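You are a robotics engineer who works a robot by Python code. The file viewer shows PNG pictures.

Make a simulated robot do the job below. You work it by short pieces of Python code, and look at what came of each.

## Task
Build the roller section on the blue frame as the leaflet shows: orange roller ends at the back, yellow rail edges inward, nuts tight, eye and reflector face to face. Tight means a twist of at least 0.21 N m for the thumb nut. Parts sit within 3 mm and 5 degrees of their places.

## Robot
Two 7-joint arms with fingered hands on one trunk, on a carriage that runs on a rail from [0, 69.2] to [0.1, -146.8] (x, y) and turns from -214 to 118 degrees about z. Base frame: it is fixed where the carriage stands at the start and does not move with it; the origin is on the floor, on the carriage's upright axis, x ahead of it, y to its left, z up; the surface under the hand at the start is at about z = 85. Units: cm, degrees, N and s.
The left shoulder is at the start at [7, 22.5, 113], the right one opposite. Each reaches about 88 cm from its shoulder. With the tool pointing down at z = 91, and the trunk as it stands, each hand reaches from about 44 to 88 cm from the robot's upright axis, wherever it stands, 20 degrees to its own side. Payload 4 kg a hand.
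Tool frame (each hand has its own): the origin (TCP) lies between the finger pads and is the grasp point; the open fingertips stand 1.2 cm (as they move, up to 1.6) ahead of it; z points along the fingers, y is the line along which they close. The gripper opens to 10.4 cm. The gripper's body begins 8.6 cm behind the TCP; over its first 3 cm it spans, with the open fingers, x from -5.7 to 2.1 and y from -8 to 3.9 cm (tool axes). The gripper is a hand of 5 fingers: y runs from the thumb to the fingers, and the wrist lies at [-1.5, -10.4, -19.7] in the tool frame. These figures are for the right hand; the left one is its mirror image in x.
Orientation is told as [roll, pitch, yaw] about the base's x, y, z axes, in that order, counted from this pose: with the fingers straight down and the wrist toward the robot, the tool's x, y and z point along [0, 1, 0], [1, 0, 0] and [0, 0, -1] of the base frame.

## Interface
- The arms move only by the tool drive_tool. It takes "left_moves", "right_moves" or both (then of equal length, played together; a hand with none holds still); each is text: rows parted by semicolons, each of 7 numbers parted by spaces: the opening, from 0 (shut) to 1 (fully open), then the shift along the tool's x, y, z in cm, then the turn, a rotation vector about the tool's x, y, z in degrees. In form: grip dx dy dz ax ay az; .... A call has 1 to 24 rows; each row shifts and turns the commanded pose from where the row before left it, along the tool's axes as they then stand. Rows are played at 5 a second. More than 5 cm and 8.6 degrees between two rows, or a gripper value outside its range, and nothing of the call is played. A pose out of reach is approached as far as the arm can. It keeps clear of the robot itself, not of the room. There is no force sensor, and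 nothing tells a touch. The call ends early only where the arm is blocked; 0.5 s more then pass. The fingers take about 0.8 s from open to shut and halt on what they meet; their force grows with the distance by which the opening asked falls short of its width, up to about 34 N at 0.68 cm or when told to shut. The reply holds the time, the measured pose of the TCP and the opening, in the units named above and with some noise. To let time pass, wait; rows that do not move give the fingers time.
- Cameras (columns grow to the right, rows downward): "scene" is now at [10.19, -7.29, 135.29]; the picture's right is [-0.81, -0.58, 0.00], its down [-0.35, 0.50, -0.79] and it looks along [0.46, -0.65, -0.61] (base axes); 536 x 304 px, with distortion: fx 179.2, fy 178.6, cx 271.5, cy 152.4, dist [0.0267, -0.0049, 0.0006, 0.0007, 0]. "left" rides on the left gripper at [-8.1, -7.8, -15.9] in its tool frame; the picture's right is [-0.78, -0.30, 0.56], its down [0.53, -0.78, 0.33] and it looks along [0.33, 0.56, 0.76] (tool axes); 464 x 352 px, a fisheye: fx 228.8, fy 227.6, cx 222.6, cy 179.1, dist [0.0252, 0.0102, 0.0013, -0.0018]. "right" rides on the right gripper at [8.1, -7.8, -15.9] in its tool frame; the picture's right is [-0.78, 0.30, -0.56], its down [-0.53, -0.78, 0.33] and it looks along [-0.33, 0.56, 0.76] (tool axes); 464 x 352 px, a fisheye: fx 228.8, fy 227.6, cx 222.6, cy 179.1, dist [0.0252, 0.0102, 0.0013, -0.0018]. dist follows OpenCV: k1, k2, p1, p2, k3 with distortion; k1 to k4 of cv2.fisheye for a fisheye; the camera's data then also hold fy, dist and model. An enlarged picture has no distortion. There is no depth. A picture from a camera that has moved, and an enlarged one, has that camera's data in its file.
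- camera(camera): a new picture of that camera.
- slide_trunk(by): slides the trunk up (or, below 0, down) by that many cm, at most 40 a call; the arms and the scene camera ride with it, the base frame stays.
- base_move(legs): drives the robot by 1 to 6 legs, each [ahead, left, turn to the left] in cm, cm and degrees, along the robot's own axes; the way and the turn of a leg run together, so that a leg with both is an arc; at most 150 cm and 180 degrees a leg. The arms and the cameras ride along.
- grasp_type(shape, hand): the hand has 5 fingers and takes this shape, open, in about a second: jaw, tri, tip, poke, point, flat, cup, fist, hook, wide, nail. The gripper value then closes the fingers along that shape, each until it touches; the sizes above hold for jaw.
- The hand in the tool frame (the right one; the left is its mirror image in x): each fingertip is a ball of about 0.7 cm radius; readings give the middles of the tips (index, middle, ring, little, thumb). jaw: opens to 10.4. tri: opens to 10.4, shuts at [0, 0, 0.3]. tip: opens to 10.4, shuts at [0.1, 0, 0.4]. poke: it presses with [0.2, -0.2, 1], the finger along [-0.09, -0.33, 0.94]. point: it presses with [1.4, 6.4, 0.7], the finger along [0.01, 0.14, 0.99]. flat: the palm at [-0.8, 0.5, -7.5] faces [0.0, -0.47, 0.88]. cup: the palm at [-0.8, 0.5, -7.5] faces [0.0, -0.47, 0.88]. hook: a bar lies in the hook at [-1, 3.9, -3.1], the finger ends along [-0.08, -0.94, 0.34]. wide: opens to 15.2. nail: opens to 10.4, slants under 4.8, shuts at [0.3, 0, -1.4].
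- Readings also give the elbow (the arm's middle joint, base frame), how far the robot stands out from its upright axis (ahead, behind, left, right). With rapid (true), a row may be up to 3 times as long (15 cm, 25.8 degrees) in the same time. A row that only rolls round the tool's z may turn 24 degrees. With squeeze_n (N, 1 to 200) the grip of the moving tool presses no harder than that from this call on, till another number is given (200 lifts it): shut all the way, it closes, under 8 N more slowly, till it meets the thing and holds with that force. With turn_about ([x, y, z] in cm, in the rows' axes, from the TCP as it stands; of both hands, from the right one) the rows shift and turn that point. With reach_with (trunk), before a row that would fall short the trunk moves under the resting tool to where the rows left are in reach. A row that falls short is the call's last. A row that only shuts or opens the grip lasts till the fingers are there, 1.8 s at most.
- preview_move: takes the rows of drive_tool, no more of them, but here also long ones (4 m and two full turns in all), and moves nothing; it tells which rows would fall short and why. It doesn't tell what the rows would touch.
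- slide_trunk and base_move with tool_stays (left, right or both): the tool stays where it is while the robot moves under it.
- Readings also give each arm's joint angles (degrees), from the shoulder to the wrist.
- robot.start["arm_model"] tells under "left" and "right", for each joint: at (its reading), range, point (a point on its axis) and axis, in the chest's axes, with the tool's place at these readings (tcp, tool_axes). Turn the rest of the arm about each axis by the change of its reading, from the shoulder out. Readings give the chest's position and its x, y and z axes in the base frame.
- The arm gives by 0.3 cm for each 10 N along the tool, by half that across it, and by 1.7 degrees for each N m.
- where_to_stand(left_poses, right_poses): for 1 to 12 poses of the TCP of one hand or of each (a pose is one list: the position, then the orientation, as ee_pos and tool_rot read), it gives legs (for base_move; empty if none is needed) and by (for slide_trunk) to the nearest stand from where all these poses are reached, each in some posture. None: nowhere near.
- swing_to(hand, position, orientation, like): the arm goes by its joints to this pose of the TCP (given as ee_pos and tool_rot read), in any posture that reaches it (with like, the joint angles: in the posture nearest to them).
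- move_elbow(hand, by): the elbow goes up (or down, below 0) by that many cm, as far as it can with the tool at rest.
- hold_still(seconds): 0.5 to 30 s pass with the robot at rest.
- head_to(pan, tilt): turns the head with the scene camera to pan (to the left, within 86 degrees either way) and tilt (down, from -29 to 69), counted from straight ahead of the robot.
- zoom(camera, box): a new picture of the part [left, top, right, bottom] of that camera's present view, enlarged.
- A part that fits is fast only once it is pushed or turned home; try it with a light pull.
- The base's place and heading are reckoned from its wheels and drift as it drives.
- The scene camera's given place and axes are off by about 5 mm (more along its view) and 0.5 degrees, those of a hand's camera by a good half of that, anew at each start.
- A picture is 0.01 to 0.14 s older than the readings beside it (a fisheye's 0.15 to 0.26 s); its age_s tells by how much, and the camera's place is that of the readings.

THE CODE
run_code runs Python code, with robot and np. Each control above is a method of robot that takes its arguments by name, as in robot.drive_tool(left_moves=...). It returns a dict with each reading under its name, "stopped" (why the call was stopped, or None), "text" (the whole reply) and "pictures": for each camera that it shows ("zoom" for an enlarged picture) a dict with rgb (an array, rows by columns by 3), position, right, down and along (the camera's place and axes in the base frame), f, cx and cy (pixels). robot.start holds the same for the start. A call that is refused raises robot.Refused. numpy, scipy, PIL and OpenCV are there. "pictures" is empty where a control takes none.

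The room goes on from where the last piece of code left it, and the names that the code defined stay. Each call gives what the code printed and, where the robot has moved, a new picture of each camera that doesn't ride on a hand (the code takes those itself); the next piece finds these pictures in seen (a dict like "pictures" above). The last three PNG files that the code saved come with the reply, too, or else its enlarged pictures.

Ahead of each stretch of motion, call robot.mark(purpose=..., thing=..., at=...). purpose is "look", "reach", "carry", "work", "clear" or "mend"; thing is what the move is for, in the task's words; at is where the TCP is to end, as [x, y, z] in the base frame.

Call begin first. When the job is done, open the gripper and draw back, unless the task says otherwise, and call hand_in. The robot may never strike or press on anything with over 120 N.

Request:
begin()

```text
The code runs in /workdir/runs/start0.
time: 0.0
left_ee_pos: [64.5, -1.43, 113.49]
left_tool_rot: [0.0, 0.0, -0.1]
left_finger_gap: 10.35
left_shape: jaw
left_fingertips: [[-0.56, 5.81, 0.29], [1.13, 5.88, 0.32], [2.85, 6.06, -0.03], [4.29, 5.7, -1.86], [0.0, -5.9, 0.2]]
left_joint angles: [81.9, -6.7, -32.9, 71.7, 19.8, -112.6, 36.5]
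left_elbow: [40.15, 17.53, 109.8]
right_ee_pos: [39.33, -49.15, 112.67]
right_tool_rot: [0.0, 0.0, 0.0]
right_finger_gap: 10.36
right_shape: jaw
right_fingertips: [[0.58, 5.82, 0.34], [-1.02, 5.89, 0.41], [-2.82, 5.97, 0.01], [-4.3, 5.69, -1.91], [0.02, -5.86, 0.22]]
right_joint angles: [10.7, 77.9, 39.1, 111.3, 84.0, -105.3, 13.9]
right_elbow: [9.9, -55.81, 107.51]
trunk travel left (down, up): [-62.5, 31.5]
robot x, y, heading: [0.18, -0.26, 0.2]
stands out: [72.0, 22.8, 91.2, 168.8]
chest position: [0.02, -0.01, 113.01]
chest axes: [[1.0, 0.0, 0.0], [0.0, 1.0, 0.0], [0.0, 0.0, 1.0]]
head pan, tilt: [-54.5, 37.5]
at 0 s; pictures: scene
```

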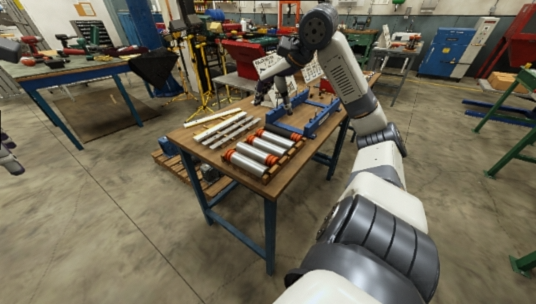

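```python
print(robot.start.keys())
import json
print(robot.start['arm_model'])
for k,v in robot.start['pictures'].items(): print(k, {a:b for a,b in v.items() if a!='rgb'})
r=robot.zoom(camera='scene', box=[160,40,380,200])
print(r['text'])
r=robot.zoom(camera='scene', box=[240,40,340,100])
print(r['text'])
```

```text
dict_keys(['stopped', 'text', 'time', 'left_ee_pos', 'left_tool_rot', 'left_finger_gap', 'left_shape', 'left_fingertips', 'left_joint angles', 'left_elbow', 'right_ee_pos', 'right_tool_rot', 'right_finger_gap', 'right_shape', 'right_fingertips', 'right_joint angles', 'right_elbow', 'trunk travel left (down, up)', 'robot x, y, heading', 'stands out', 'chest position', 'chest axes', 'head pan, tilt', 'pictures', 'arm_model'])
{'left': {'at': [81.86, -6.68, -32.9, 71.7, 19.85, -112.57, 36.47], 'range': [[-66.0, 170.0], [-23.0, 147.0], [-147.0, 147.0], [2.0, 144.0], [-164.0, 164.0], [-115.0, 115.0], [-172.0, 172.0]], 'point': [[7.0, 15.5, 0.0], [7.0, 22.5, 0.0], [17.03, 21.31, -1.43], [40.54, 17.47, -3.1], [46.08, 11.97, 3.82], [53.96, 0.03, 20.22], [57.27, 0.03, 15.83]], 'axis': [[0.0, -1.0, 0.0], [0.1415, 0.0, 0.9899], [-0.9832, 0.1163, 0.1405], [-0.1735, -0.8339, -0.5239], [-0.3622, 0.5487, -0.7535], [-0.4741, -0.8044, -0.358], [-0.602, -0.0005, 0.7985]], 'slides': [False, False, False, False, False, False, False], 'tcp': [64.41, -1.47, 0.5], 'tool_axes': [[-0.0006, 1.0, 0.0001], [1.0, 0.0006, 0.0003], [0.0003, 0.0001, -1.0]]}, 'right': {'at': [10.66, 77.9, 39.15, 111.29, 84.05, -105.29, 13.88], 'range': [[-66.0, 170.0], [-23.0, 147.0], [-147.0, 147.0], [2.0, 144.0], [-164.0, 164.0], [-115.0, 115.0], [-172.0, 172.0]], 'point': [[7.0, -15.5, 0.0], [7.0, -22.5, 0.0], [7.39, -32.47, -2.1], [9.61, -56.01, -5.5], [16.19, -55.56, 2.58], [29.02, -50.51, 19.42], [32.33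, -50.52, 15.03]], 'axis': [[0.0, -1.0, 0.0], [-0.9827, 0.0, -0.185], [0.0388, -0.9778, -0.2059], [-0.7608, -0.1625, 0.6284], [0.5896, 0.2318, 0.7737], [0.191, -0.9708, 0.1453], [0.6016, -0.0012, -0.7988]], 'slides': [False, False, False, False, False, False, False], 'tcp': [39.46, -49.04, -0.31], 'tool_axes': [[0.0006, 1.0, -0.001], [1.0, -0.0006, -0.0003], [-0.0003, -0.001, -1.0]]}}
scene {'position': array([ 10.19,  -7.29, 135.29]), 'right': array([-0.8144, -0.5804,  0.    ]), 'down': array([-0.3532,  0.4955, -0.7935]), 'along': array([ 0.4605, -0.6462, -0.6085]), 'f': 179.2, 'cx': 271.5, 'cy': 152.4, 'fy': 178.6, 'dist': array([ 0.0267, -0.0049,  0.0006,  0.0007,  0.    ]), 'model': 'radial', 'age_s': 0.019}
right {'position': array([ 31.77, -40.95, 128.63]), 'right': array([ 0.2958, -0.7761,  0.5569]), 'down': array([-0.7769, -0.5346, -0.3326]), 'along': array([ 0.5558, -0.3342, -0.7612]), 'f': 228.8, 'cx': 222.6, 'cy': 179.1, 'fy': 227.6, 'dist': array([ 0.0252,  0.0102,  0.0013, -0.0018]), 'model': 'fisheye', 'age_s': 0.228}
left {'position': array([ 56.68,  -9.85, 129.38]), 'right': array([-0.2941, -0.7765, -0.5572]), 'down': array([-0.7779,  0.5331, -0.3324]), 'along': array([ 0.5552,  0.3356, -0.7609]), 'f': 228.8, 'cx': 222.6, 'cy': 179.1, 'fy': 227.6, 'dist': array([ 0.0252,  0.0102,  0.0013, -0.0018]), 'model': 'fisheye', 'age_s': 0.221}
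1.92 times; it has an f, cx and cy of its own
5.15 times; it has an f, cx and cy of its own
at 0 s; pictures: 002_zoom.png, 003_zoom.png
```

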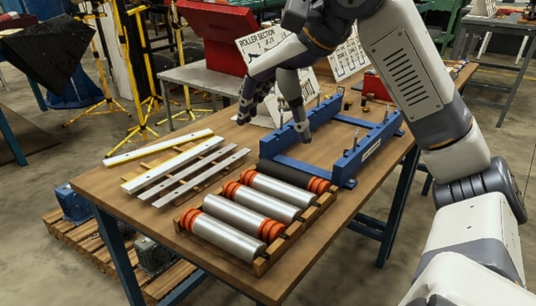

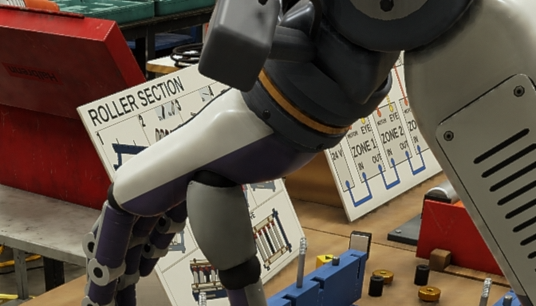

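```python
from PIL import Image
def save(p,name,scale=1):
    im=Image.fromarray(p['rgb'].astype(np.uint8))
    if scale!=1: im=im.resize((int(im.width*scale),int(im.height*scale)),Image.LANCZOS)
    im.save(name)
r=robot.camera(camera='right'); pr=r['pictures']['right']; save(pr,'r.png',2)
r=robot.camera(camera='left'); pl=r['pictures']['left']; save(pl,'l.png',2)
r=robot.camera(camera='scene'); ps=r['pictures']['scene']; save(ps,'s.png',2)
```

```text
at 0 s; pictures: r.png, l.png, s.png
```

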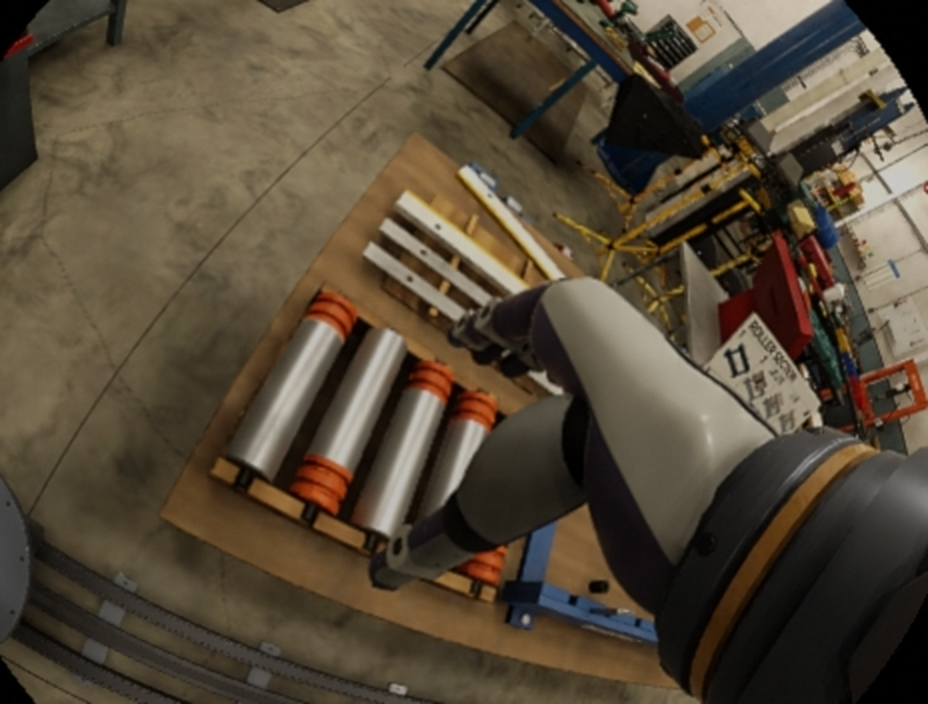

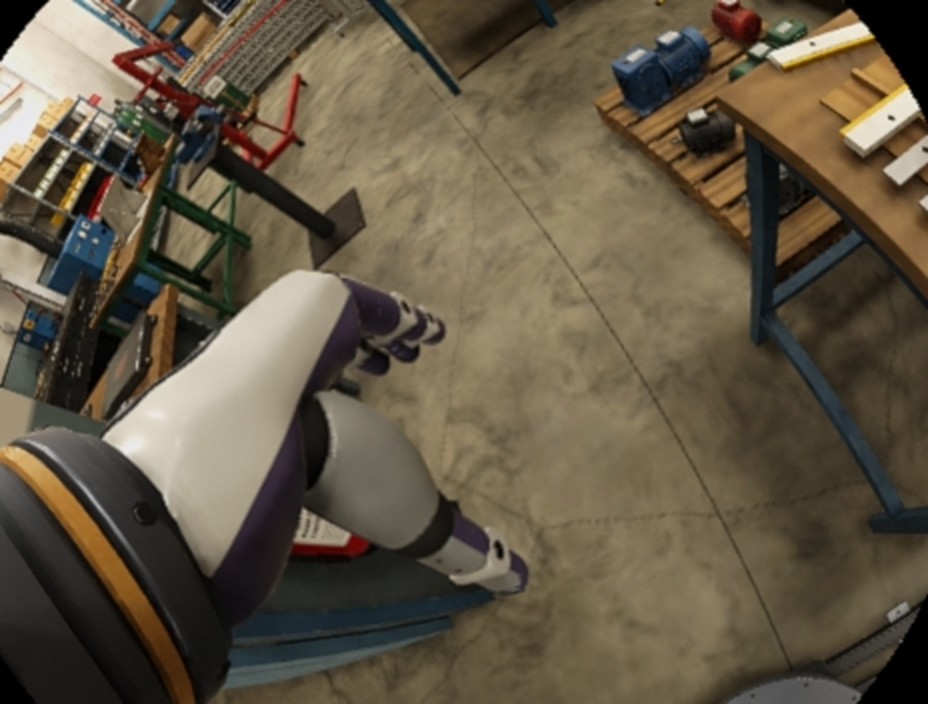

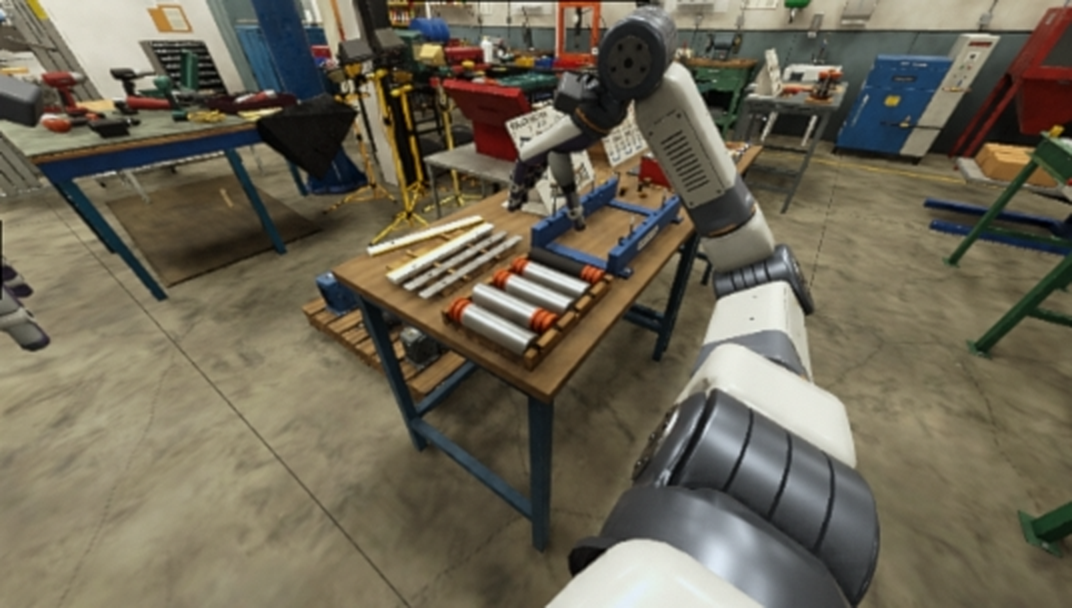

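```python
import cv2
from scipy.spatial.transform import Rotation as Rot
np.set_printoptions(precision=2,suppress=True,linewidth=160)
def Kof(p): return np.array([[p['f'],0,p['cx']],[0,p.get('fy',p['f']),p['cy']],[0,0,1.]])
def Rof(p): return np.array([p['right'],p['down'],p['along']]).T
def ray(p,u,v):
    pt=np.array([[[u,v]]],float); d=p.get('dist',None)
    if d is None or len(d)==0: n=np.array([(u-p['cx'])/p['f'],(v-p['cy'])/p.get('fy',p['f'])])
    elif p.get('model')=='fisheye': n=cv2.fisheye.undistortPoints(pt,Kof(p),np.array(d,float))[0,0]
    else: n=cv2.undistortPoints(pt,Kof(p),np.array(d,float))[0,0]
    w=Rof(p)@np.array([n[0],n[1],1]); return w/np.linalg.norm(w)
def bp(p,u,v,z):
    w=ray(p,u,v); o=np.array(p['position']); return o+w*(z-o[2])/w[2]
def proj(p,P):
    P=np.atleast_2d(np.array(P,float)); c=(P-np.array(p['position']))@Rof(p); d=p.get('dist',None)
    if d is None or len(d)==0: return np.c_[c[:,0]/c[:,2]*p['f']+p['cx'],c[:,1]/c[:,2]*p.get('fy',p['f'])+p['cy']]
    if p.get('model')=='fisheye': return cv2.fisheye.projectPoints(c.reshape(-1,1,3),np.zeros(3),np.zeros(3),Kof(p),np.array(d,float))[0].reshape(-1,2)
    return cv2.projectPoints(c.reshape(-1,1,3),np.zeros(3),np.zeros(3),Kof(p),np.array(d,float))[0].reshape(-1,2)
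def tri(obs):
    A=np.zeros((3,3));b=np.zeros(3);L=[]
    for p,u,v in obs:
        w=ray(p,u,v);M=np.eye(3)-np.outer(w,w);A+=M;b+=M@np.array(p['position']);L.append((M,np.array(p['position'])))
    X=np.linalg.solve(A,b); return X,[round(float(np.linalg.norm(M@(X-o))),2) for M,o in L]
for n,(u,v,z) in dict(c1=(548,397,85),c2=(333,270,85),c3=(762,146,85),f1=(622,277,85),f2=(533,245,85),f3=(683,222,85),leaf=(545,214,85),roll=(530,368,85)).items():
    print(n,bp(ps,u/2,v/2,z))
print(tri([(ps,548/2,397/2),(pr,163/2,515/2)]))
print(tri([(ps,333/2,270/2),(pr,415/2,133/2),(pl,718/2,97/2)]))
print(tri([(ps,505/2,122/2),(pr,753/2,313/2)]))
```

```text
c1 [ 32.35 -39.87  85.  ]
c2 [101.8  -41.02  85.  ]
c3 [  34.33 -241.78   85.  ]
f1 [ 38.59 -82.01  85.  ]
f2 [ 67.52 -82.66  85.  ]
f3 [  36.87 -123.82   85.  ]
leaf [  77.61 -103.07   85.  ]
roll [ 38.91 -43.4   85.  ]
(array([ 32.63, -40.42,  84.21]), [0.08, 0.08])
(array([ 98.92, -40.15,  85.51]), [0.94, 0.75, 0.33])
(array([ 77.21, -85.6 , 115.14]), [1.29, 1.29])
at 0 s; pictures: none, as the robot has not moved
```

```python
R0=np.array([[0,1,0],[1,0,0],[0,0,-1.]]).T
def rpy2R(a): return Rot.from_euler('xyz',a,degrees=True).as_matrix()@R0
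def R2rpy(R): return Rot.from_matrix(R@R0.T).as_euler('xyz',degrees=True)
last=robot.start
cmd={}
grip={'left':1.0,'right':1.0}
def meas(h,r=None):
    r=r or last
    return np.array(r[h+'_ee_pos'],float),rpy2R(r[h+'_tool_rot'])
def sync(h=None):
    for k in ([h] if h else ['left','right']): cmd[k]=meas(k)
sync()
def show(r=None,hs=('left','right')):
    r=r or last
    if r.get('stopped'): print('STOPPED:',r['stopped'])
    for h in hs: print(h,r[h+'_ee_pos'],r[h+'_tool_rot'],'gap',r[h+'_finger_gap'],'J',np.round(r[h+'_joint angles']).tolist(),'elb',np.round(r[h+'_elbow']).tolist())
    print('t',r['time'],'base',r['robot x, y, heading'],'chest',r['chest position'])
def rows_from(start,poses):
    p,R=start; out=[]
    for (q,Q,g) in poses:
        d=R.T@(q-p); a=Rot.from_matrix(R.T@Q).as_rotvec(degrees=True)
        out.append('%.4f %.4f %.4f %.4f %.4f %.4f %.4f'%(g,*d,*a)); p,R=q,Q
    return out
def seg(a,b,g0,g1,step=4.5,ang=8.0,n=None):
    (p,R),(q,Q)=a,b
    rv=Rot.from_matrix(R.T@Q).as_rotvec()
    m=max(1,int(np.ceil(np.linalg.norm(q-p)/step-1e-6)),int(np.ceil(np.degrees(np.linalg.norm(rv))/ang-1e-6)))
    if n: m=max(m,n)
    return [(p+(q-p)*i/m,R@Rot.from_rotvec(rv*i/m).as_matrix(),g0+(g1-g0)*i/m) for i in range(1,m+1)]
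def play(left=None,right=None,**kw):
    global last
    P={'left':left,'right':right}; P={k:list(v) for k,v in P.items() if v}
    n=max(len(v) for v in P.values())
    for k in P: P[k]+= [P[k][-1]]*(n-len(P[k]))
    nch=int(np.ceil(n/24)); sz=int(np.ceil(n/nch))
    for i in range(0,n,sz):
        a={k+'_moves':'; '.join(rows_from(cmd[k],v[i:i+sz])) for k,v in P.items()}
        last=robot.drive_tool(**a,**kw)
        for k,v in P.items():
            e=v[i:i+sz][-1]; cmd[k]=(e[0].copy(),e[1].copy()); grip[k]=e[2]
        if last['stopped']:
            print('STOPPED',last['stopped']); print(last['text']); return last
    return last
def prev(h,poses):
    return robot.preview_move(**{h+'_moves':'; '.join(rows_from(cmd[h],poses))})['text']
def cam(c,name=None,scale=2):
    p=robot.camera(camera=c)['pictures'][c]
    if name: save(p,name,scale)
    return p
def zoom(c,box,name=None,scale=2):
    p=robot.zoom(camera=c,box=[int(round(b)) for b in box])['pictures']['zoom']
    if name: save(p,name,scale)
    return p
robot.mark(purpose='look',thing='leaflet and blue frame',at=[42,-52,113])
play(left=seg(cmd['left'],(np.array([42,43,113.]),rpy2R([0,0,0])),1,1))
show()
last=robot.base_move(legs=[[0,-95,0]]); show(); print(last['text'])
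last=robot.head_to(pan=0,tilt=40); sync(); show()
```

```text
left [41.56, 43.01, 113.16] [-0.1, -0.1, -0.1] gap 10.36 J [85.0, 91.0, -46.0, 116.0, 92.0, -91.0, 26.0] elb [8.0, 56.0, 114.0]
right [39.32, -49.15, 112.67] [0.1, 0.0, 0.0] gap 10.36 J [10.0, 78.0, 40.0, 111.0, 84.0, -105.0, 14.0] elb [9.0, -56.0, 108.0]
t 3.0 base [0.18, -0.26, 0.2] chest [-0.05, -0.03, 112.87]
left [42.03, -52.88, 113.04] [0.0, 0.0, -0.2] gap 10.36 J [85.0, 91.0, -46.0, 116.0, 91.0, -92.0, 26.0] elb [8.0, -39.0, 114.0]
right [39.2, -144.88, 112.66] [0.0, 0.1, -0.4] gap 10.36 J [10.0, 78.0, 40.0, 111.0, 84.0, -105.0, 14.0] elb [9.0, -152.0, 108.0]
t 8.1 base [0.0, -96.23, -0.3] chest [0.05, -95.72, 112.83]
time: 8.1
left_ee_pos: [42.03, -52.88, 113.04]
left_tool_rot: [0.0, 0.0, -0.2]
left_finger_gap: 10.36
left_shape: jaw
left_fingertips: [[-0.56, 5.81, 0.29], [1.13, 5.88, 0.32], [2.85, 6.06, -0.03], [4.29, 5.7, -1.86], [0.0, -5.9, 0.2]]
left_joint angles: [85.1, 90.8, -46.0, 116.2, 91.4, -91.7, 25.7]
left_elbow: [8.45, -39.39, 114.14]
right_ee_pos: [39.2, -144.88, 112.66]
right_tool_rot: [0.0, 0.1, -0.4]
right_finger_gap: 10.36
right_shape: jaw
right_fingertips: [[0.58, 5.82, 0.34], [-1.02, 5.89, 0.41], [-2.82, 5.97, 0.01], [-4.3, 5.69, -1.91], [0.02, -5.86, 0.22]]
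right_joint angles: [10.2, 78.2, 39.5, 111.2, 84.3, -105.1, 13.9]
right_elbow: [9.25, -151.62, 107.8]
trunk travel left (down, up): [-62.4, 31.6]
robot x, y, heading: [0.0, -96.23, -0.3]
stands out: [49.3, 22.8, 187.0, 73.2]
chest position: [0.05, -95.72, 112.83]
chest axes: [[1.0, -0.0058, -0.0001], [0.0058, 1.0, -0.0008], [0.0001, 0.0008, 1.0]]
head pan, tilt: [-54.5, 37.5]
left [42.05, -53.01, 113.0] [0.0, 0.0, -0.2] gap 10.36 J [85.0, 91.0, -46.0, 116.0, 91.0, -92.0, 26.0] elb [8.0, -39.0, 114.0]
right [39.19, -145.12, 112.78] [0.0, 0.1, -0.4] gap 10.36 J [10.0, 78.0, 40.0, 111.0, 84.0, -105.0, 14.0] elb [9.0, -152.0, 107.0]
t 9.7 base [0.0, -96.26, -0.3] chest [0.02, -95.77, 112.91]
at 10 s; pictures: scene
```

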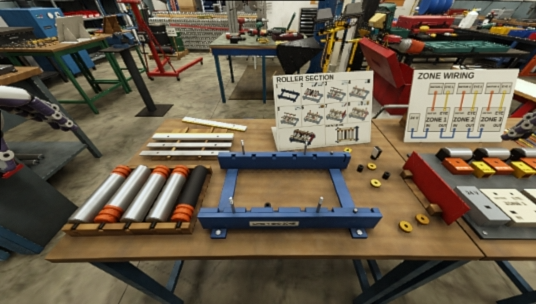

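```python
S1=cam('scene')
print({a:b for a,b in S1.items() if a!='rgb'})
z=zoom('scene',[268,68,378,152],'a.png',2.5)
z=zoom('scene',[270,74,326,112],'b.png',2.5)
z=zoom('scene',[320,72,376,110],'c.png',2.5)
```

```text
{'position': array([ 13.82, -95.84, 134.82]), 'right': array([-0.01, -1.  ,  0.  ]), 'down': array([-0.64,  0.  , -0.77]), 'along': array([ 0.77, -0.  , -0.64]), 'f': 179.2, 'cx': 271.5, 'cy': 152.4, 'fy': 178.6, 'dist': array([ 0.03, -0.  ,  0.  ,  0.  ,  0.  ]), 'model': 'radial', 'age_s': 0.034}
at 10 s; pictures: a.png, b.png, c.png
```

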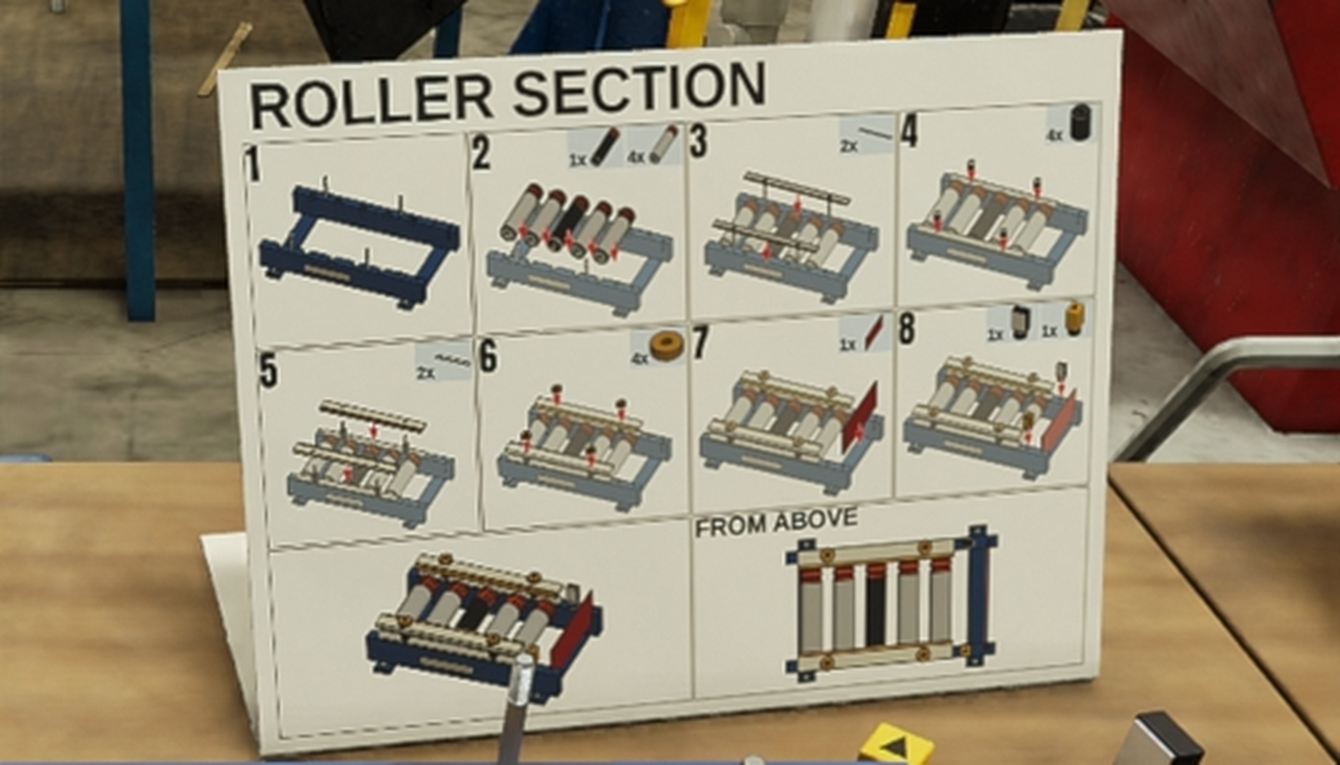

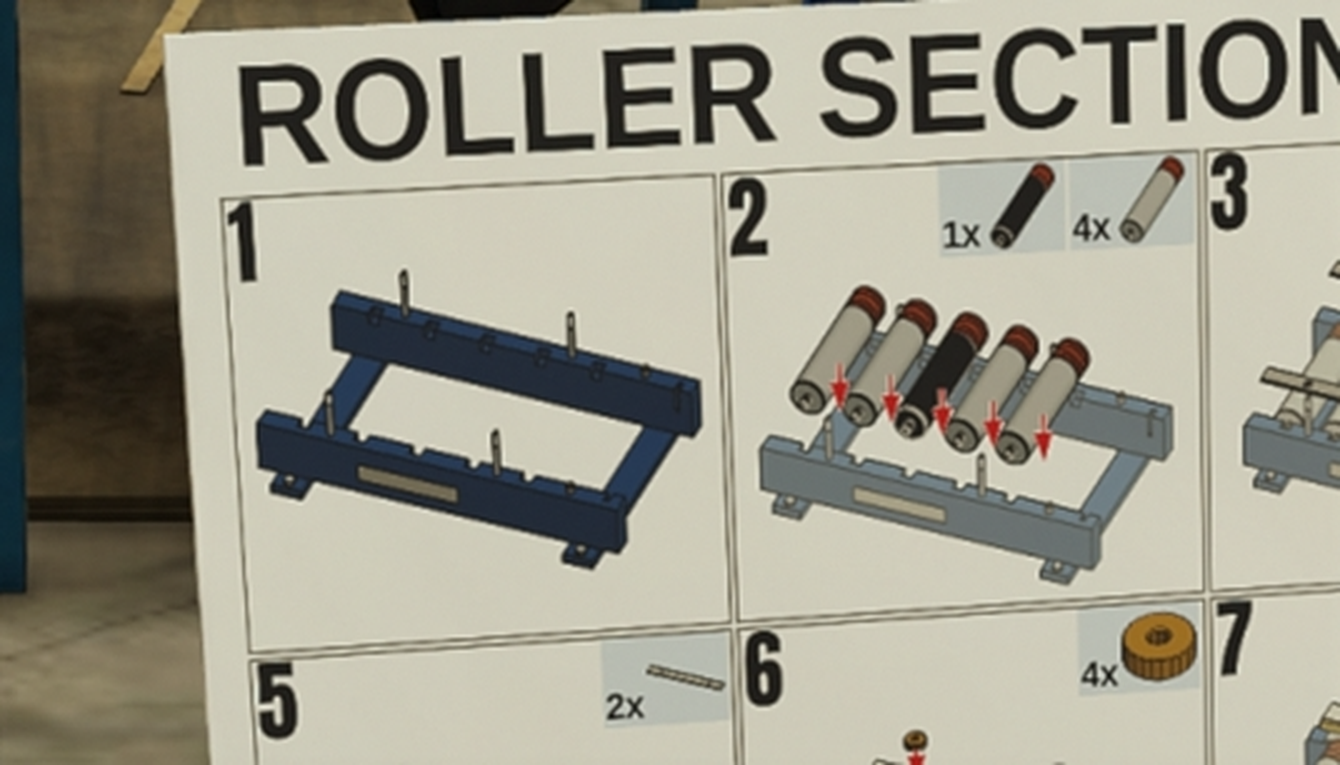

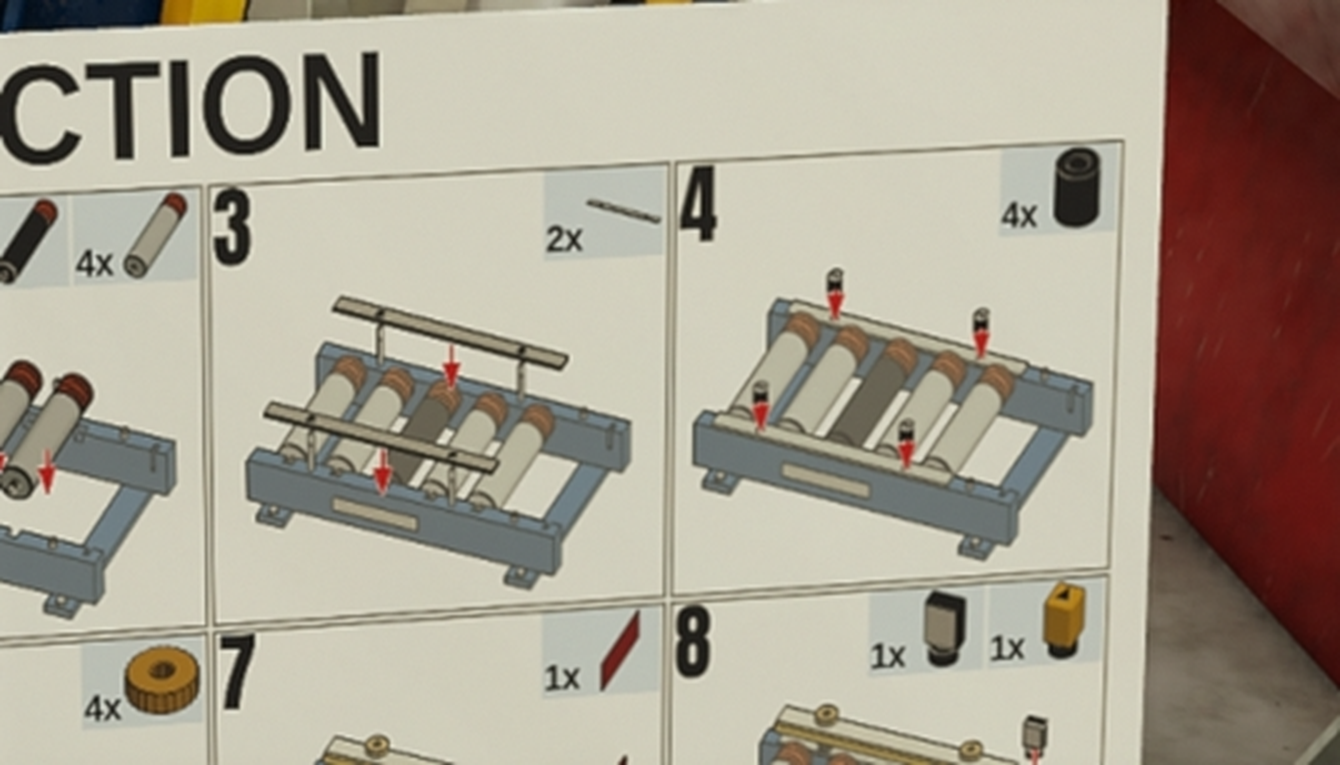

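```python
z=zoom('scene',[272,100,326,128],'a.png',2.5)
z=zoom('scene',[322,97,374,125],'b.png',2.5)
z=zoom('scene',[286,120,366,146],'c.png',2.8)
```

```text
at 10 s; pictures: a.png, b.png, c.png
```

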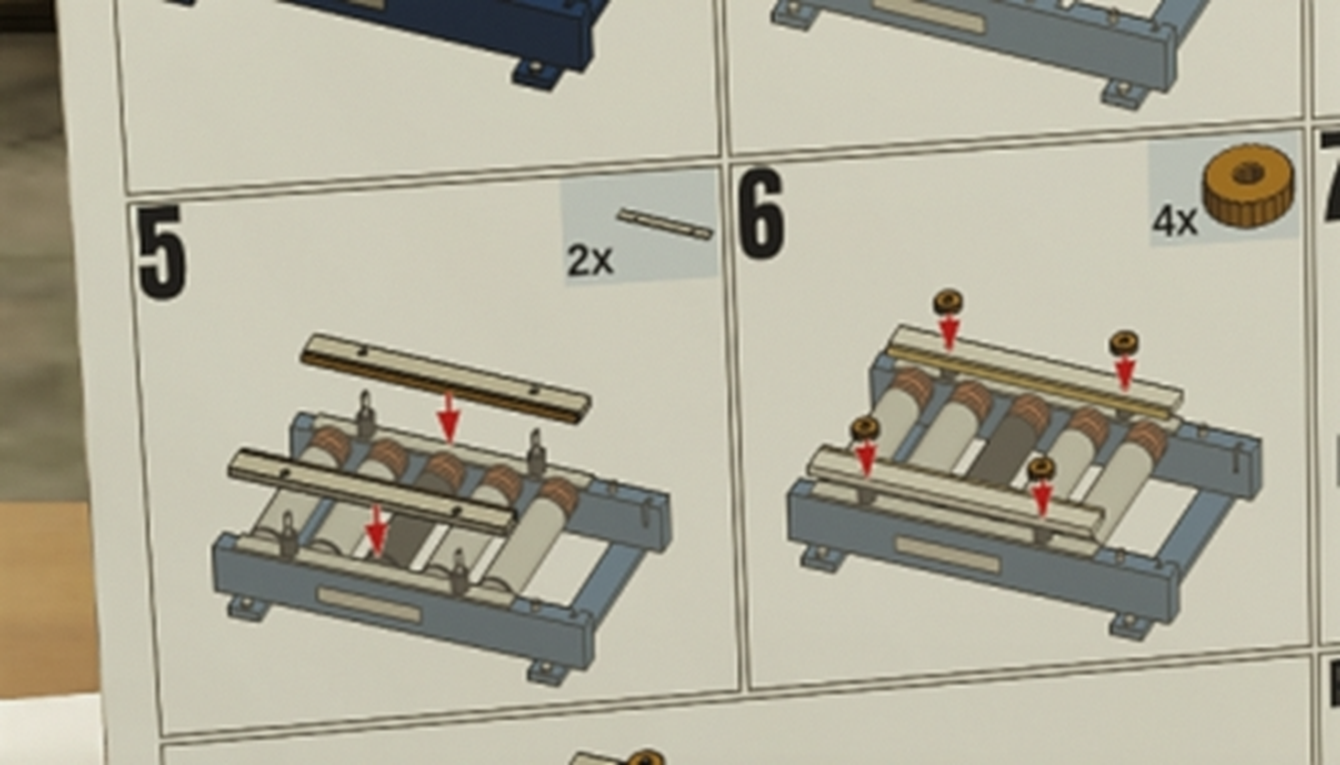

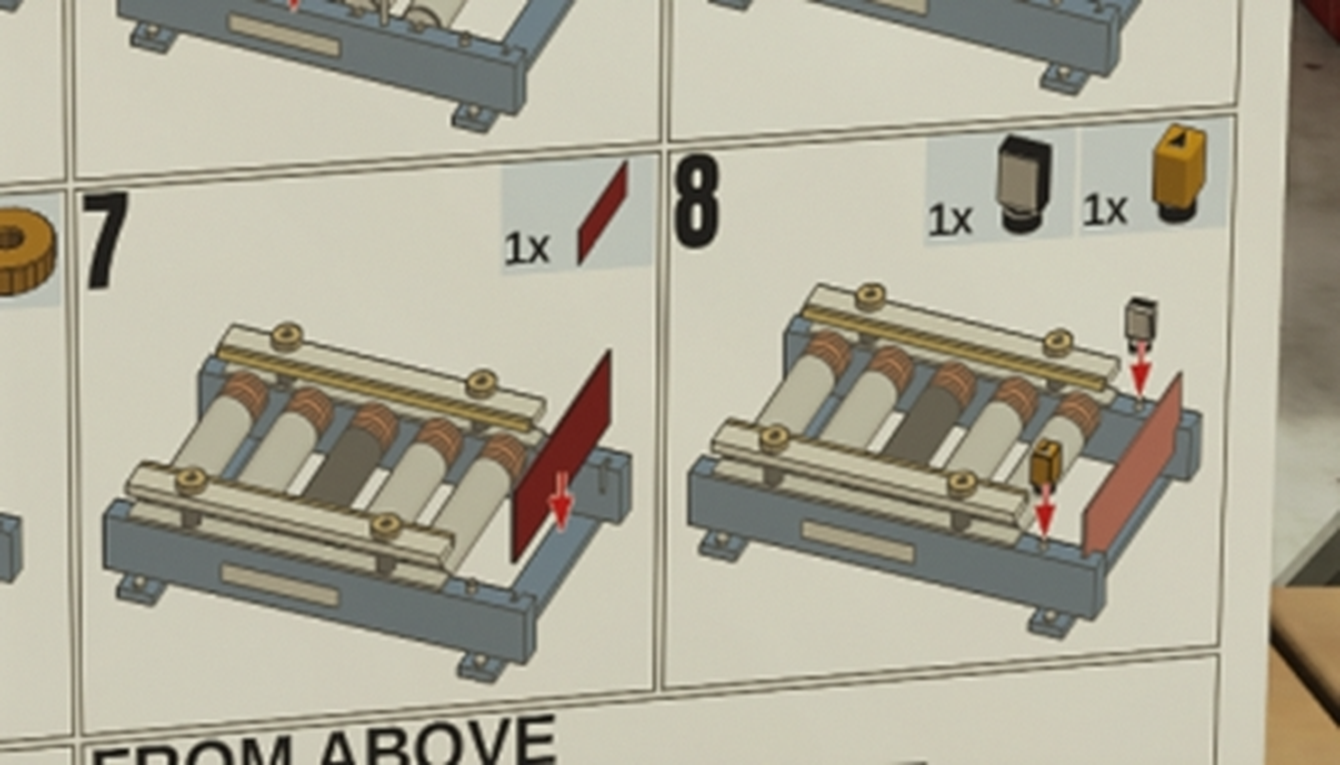

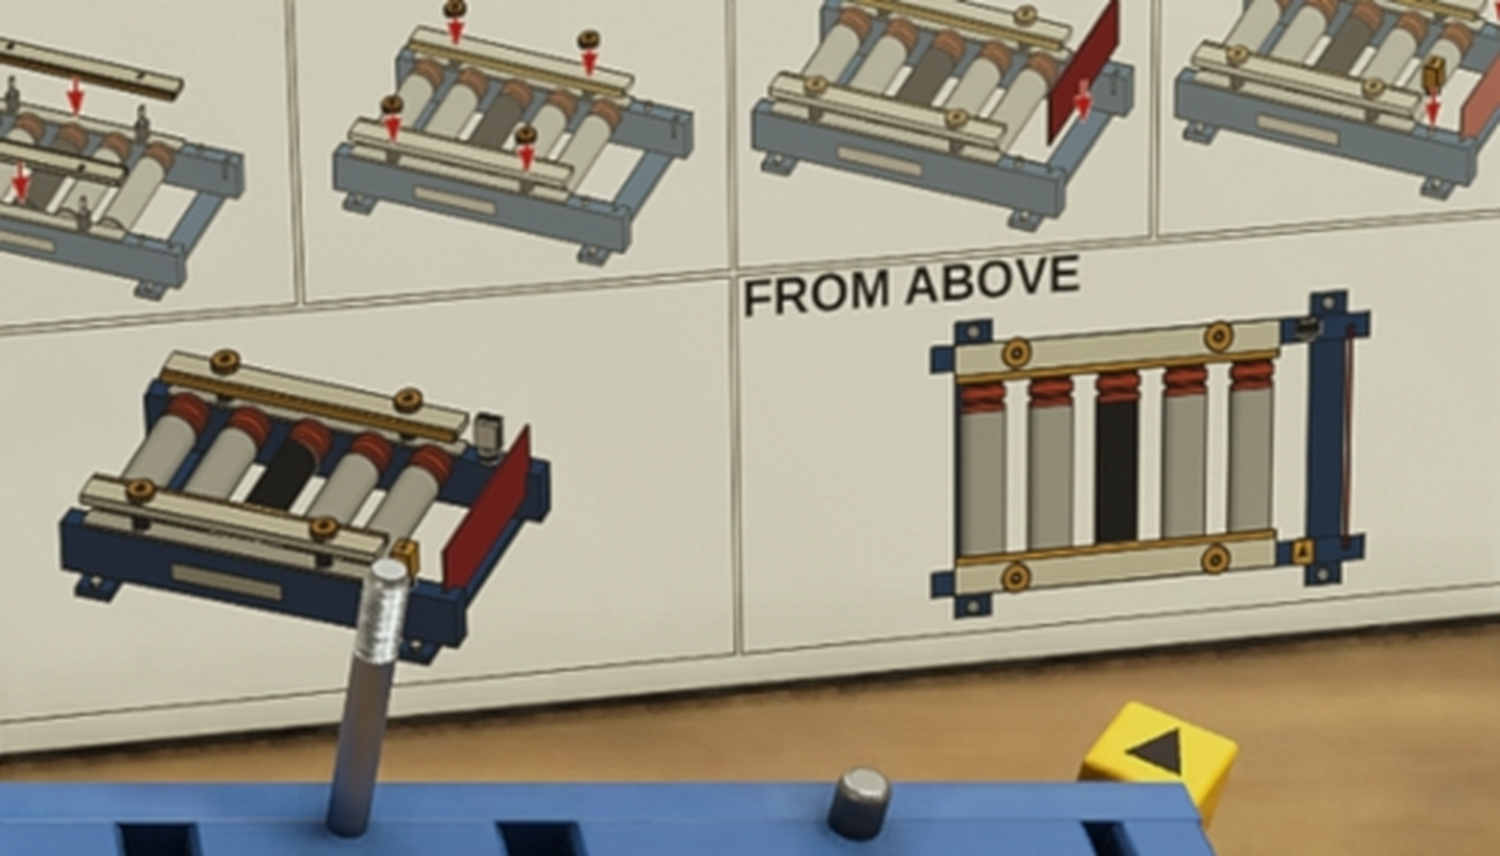

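```python
Z1=zoom('scene',[190,135,395,250],'a.png',2.8)
Z2=zoom('scene',[55,110,255,245],'b.png',2.8)
Z3=zoom('scene',[330,135,490,245],'c.png',2.8)
```

```text
at 10 s; pictures: a.png, b.png, c.png
```

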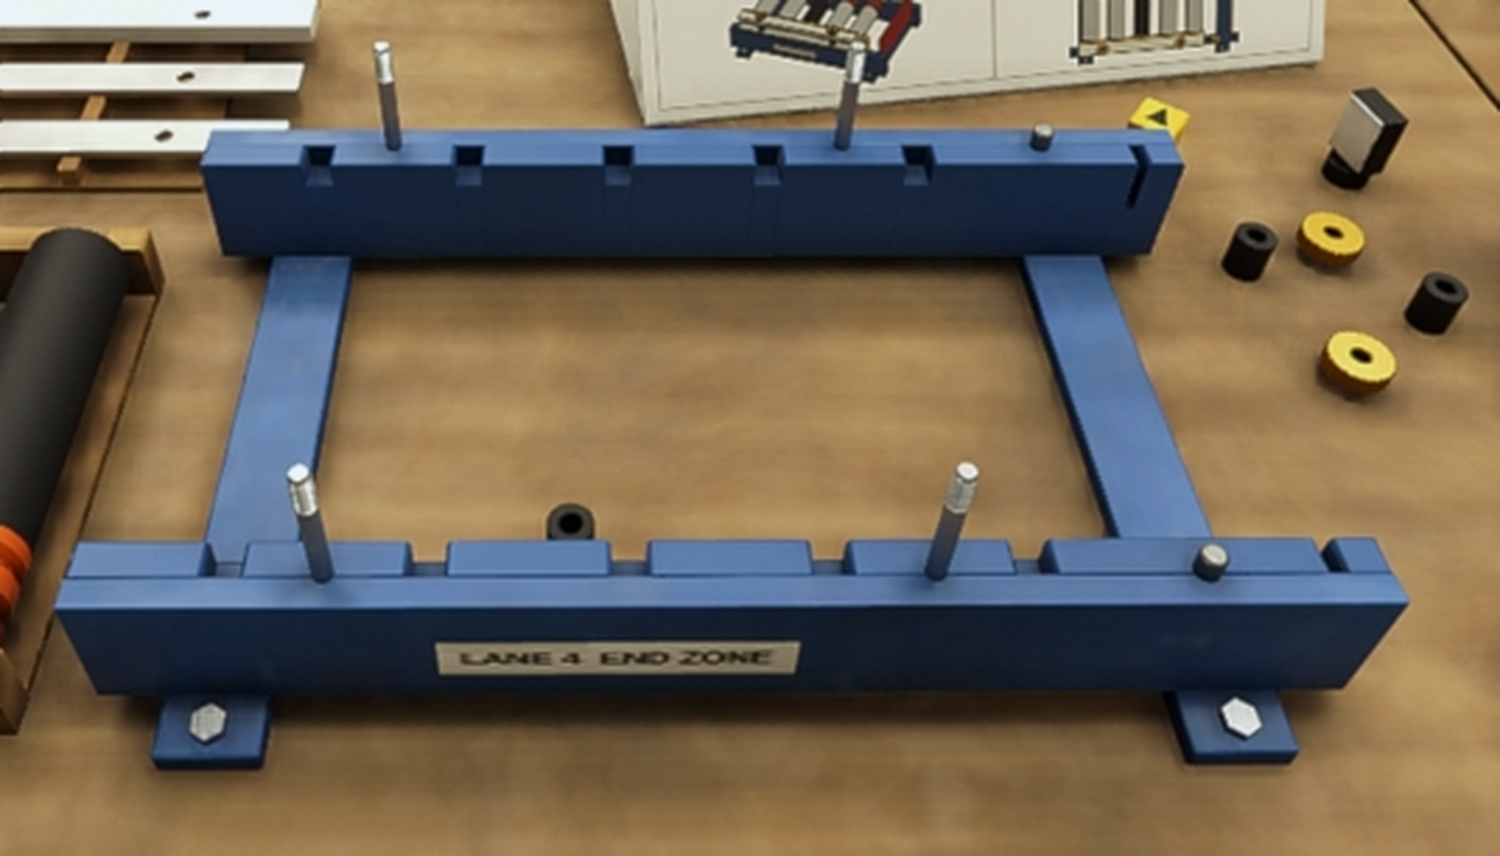

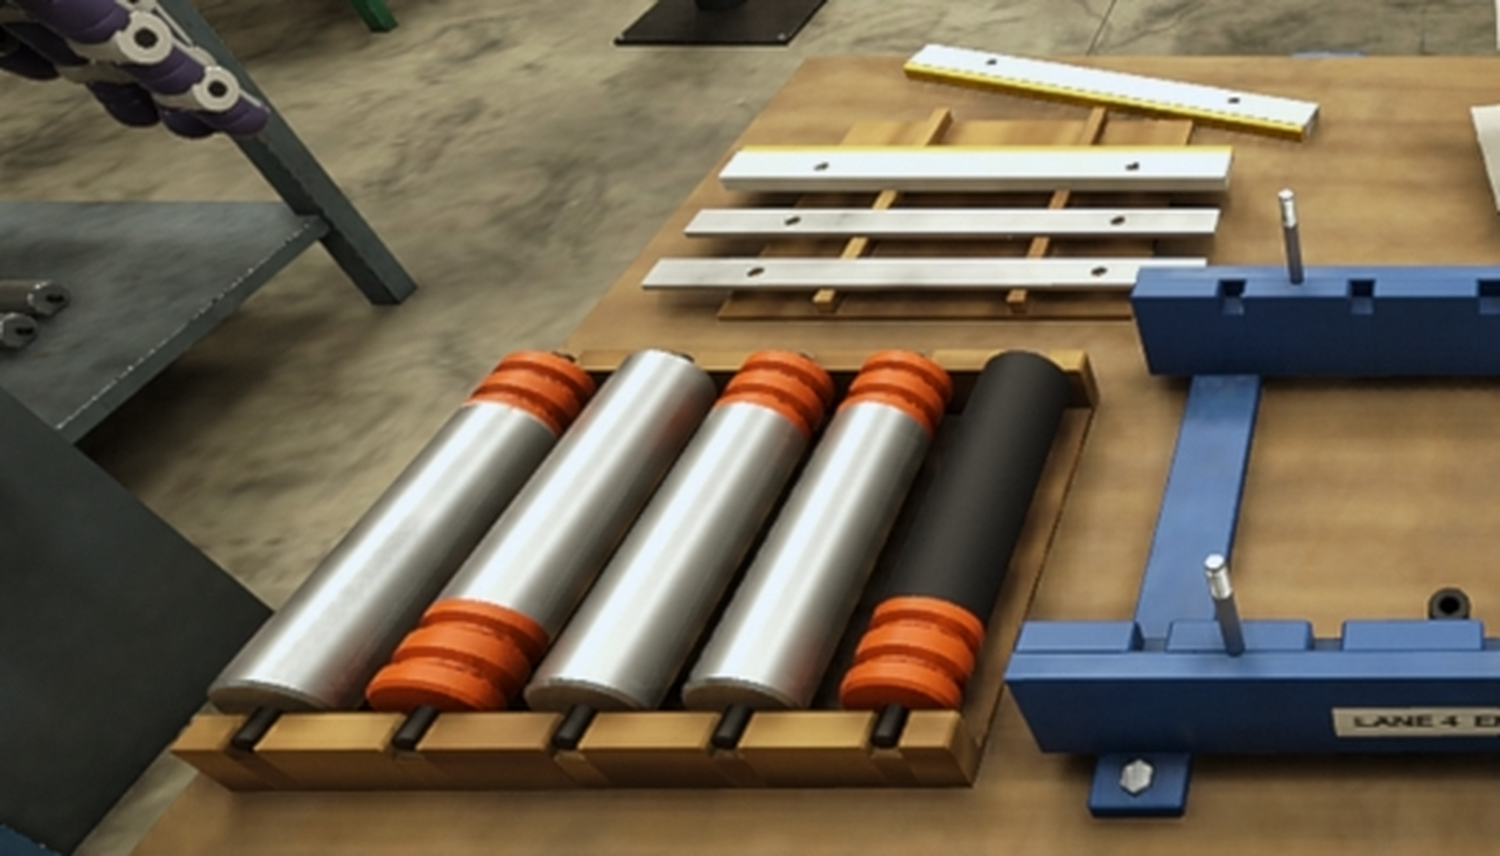

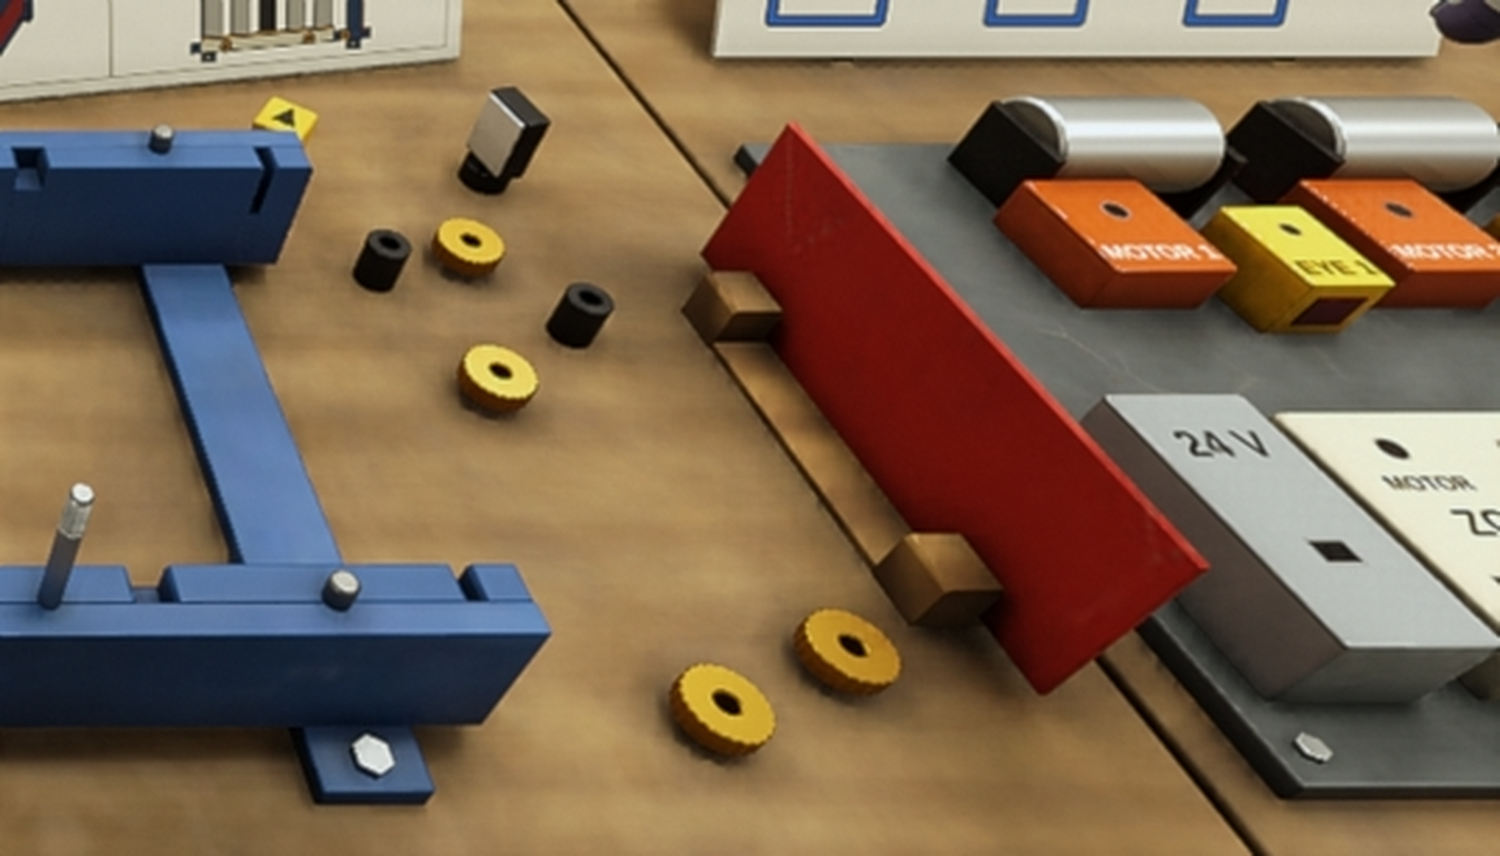

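```python
L1=cam('left','l.png',3); R1=cam('right','r.png',3)
save(pr,'r0.png',3)
```

```text
at 10 s; pictures: l.png, r.png, r0.png
```

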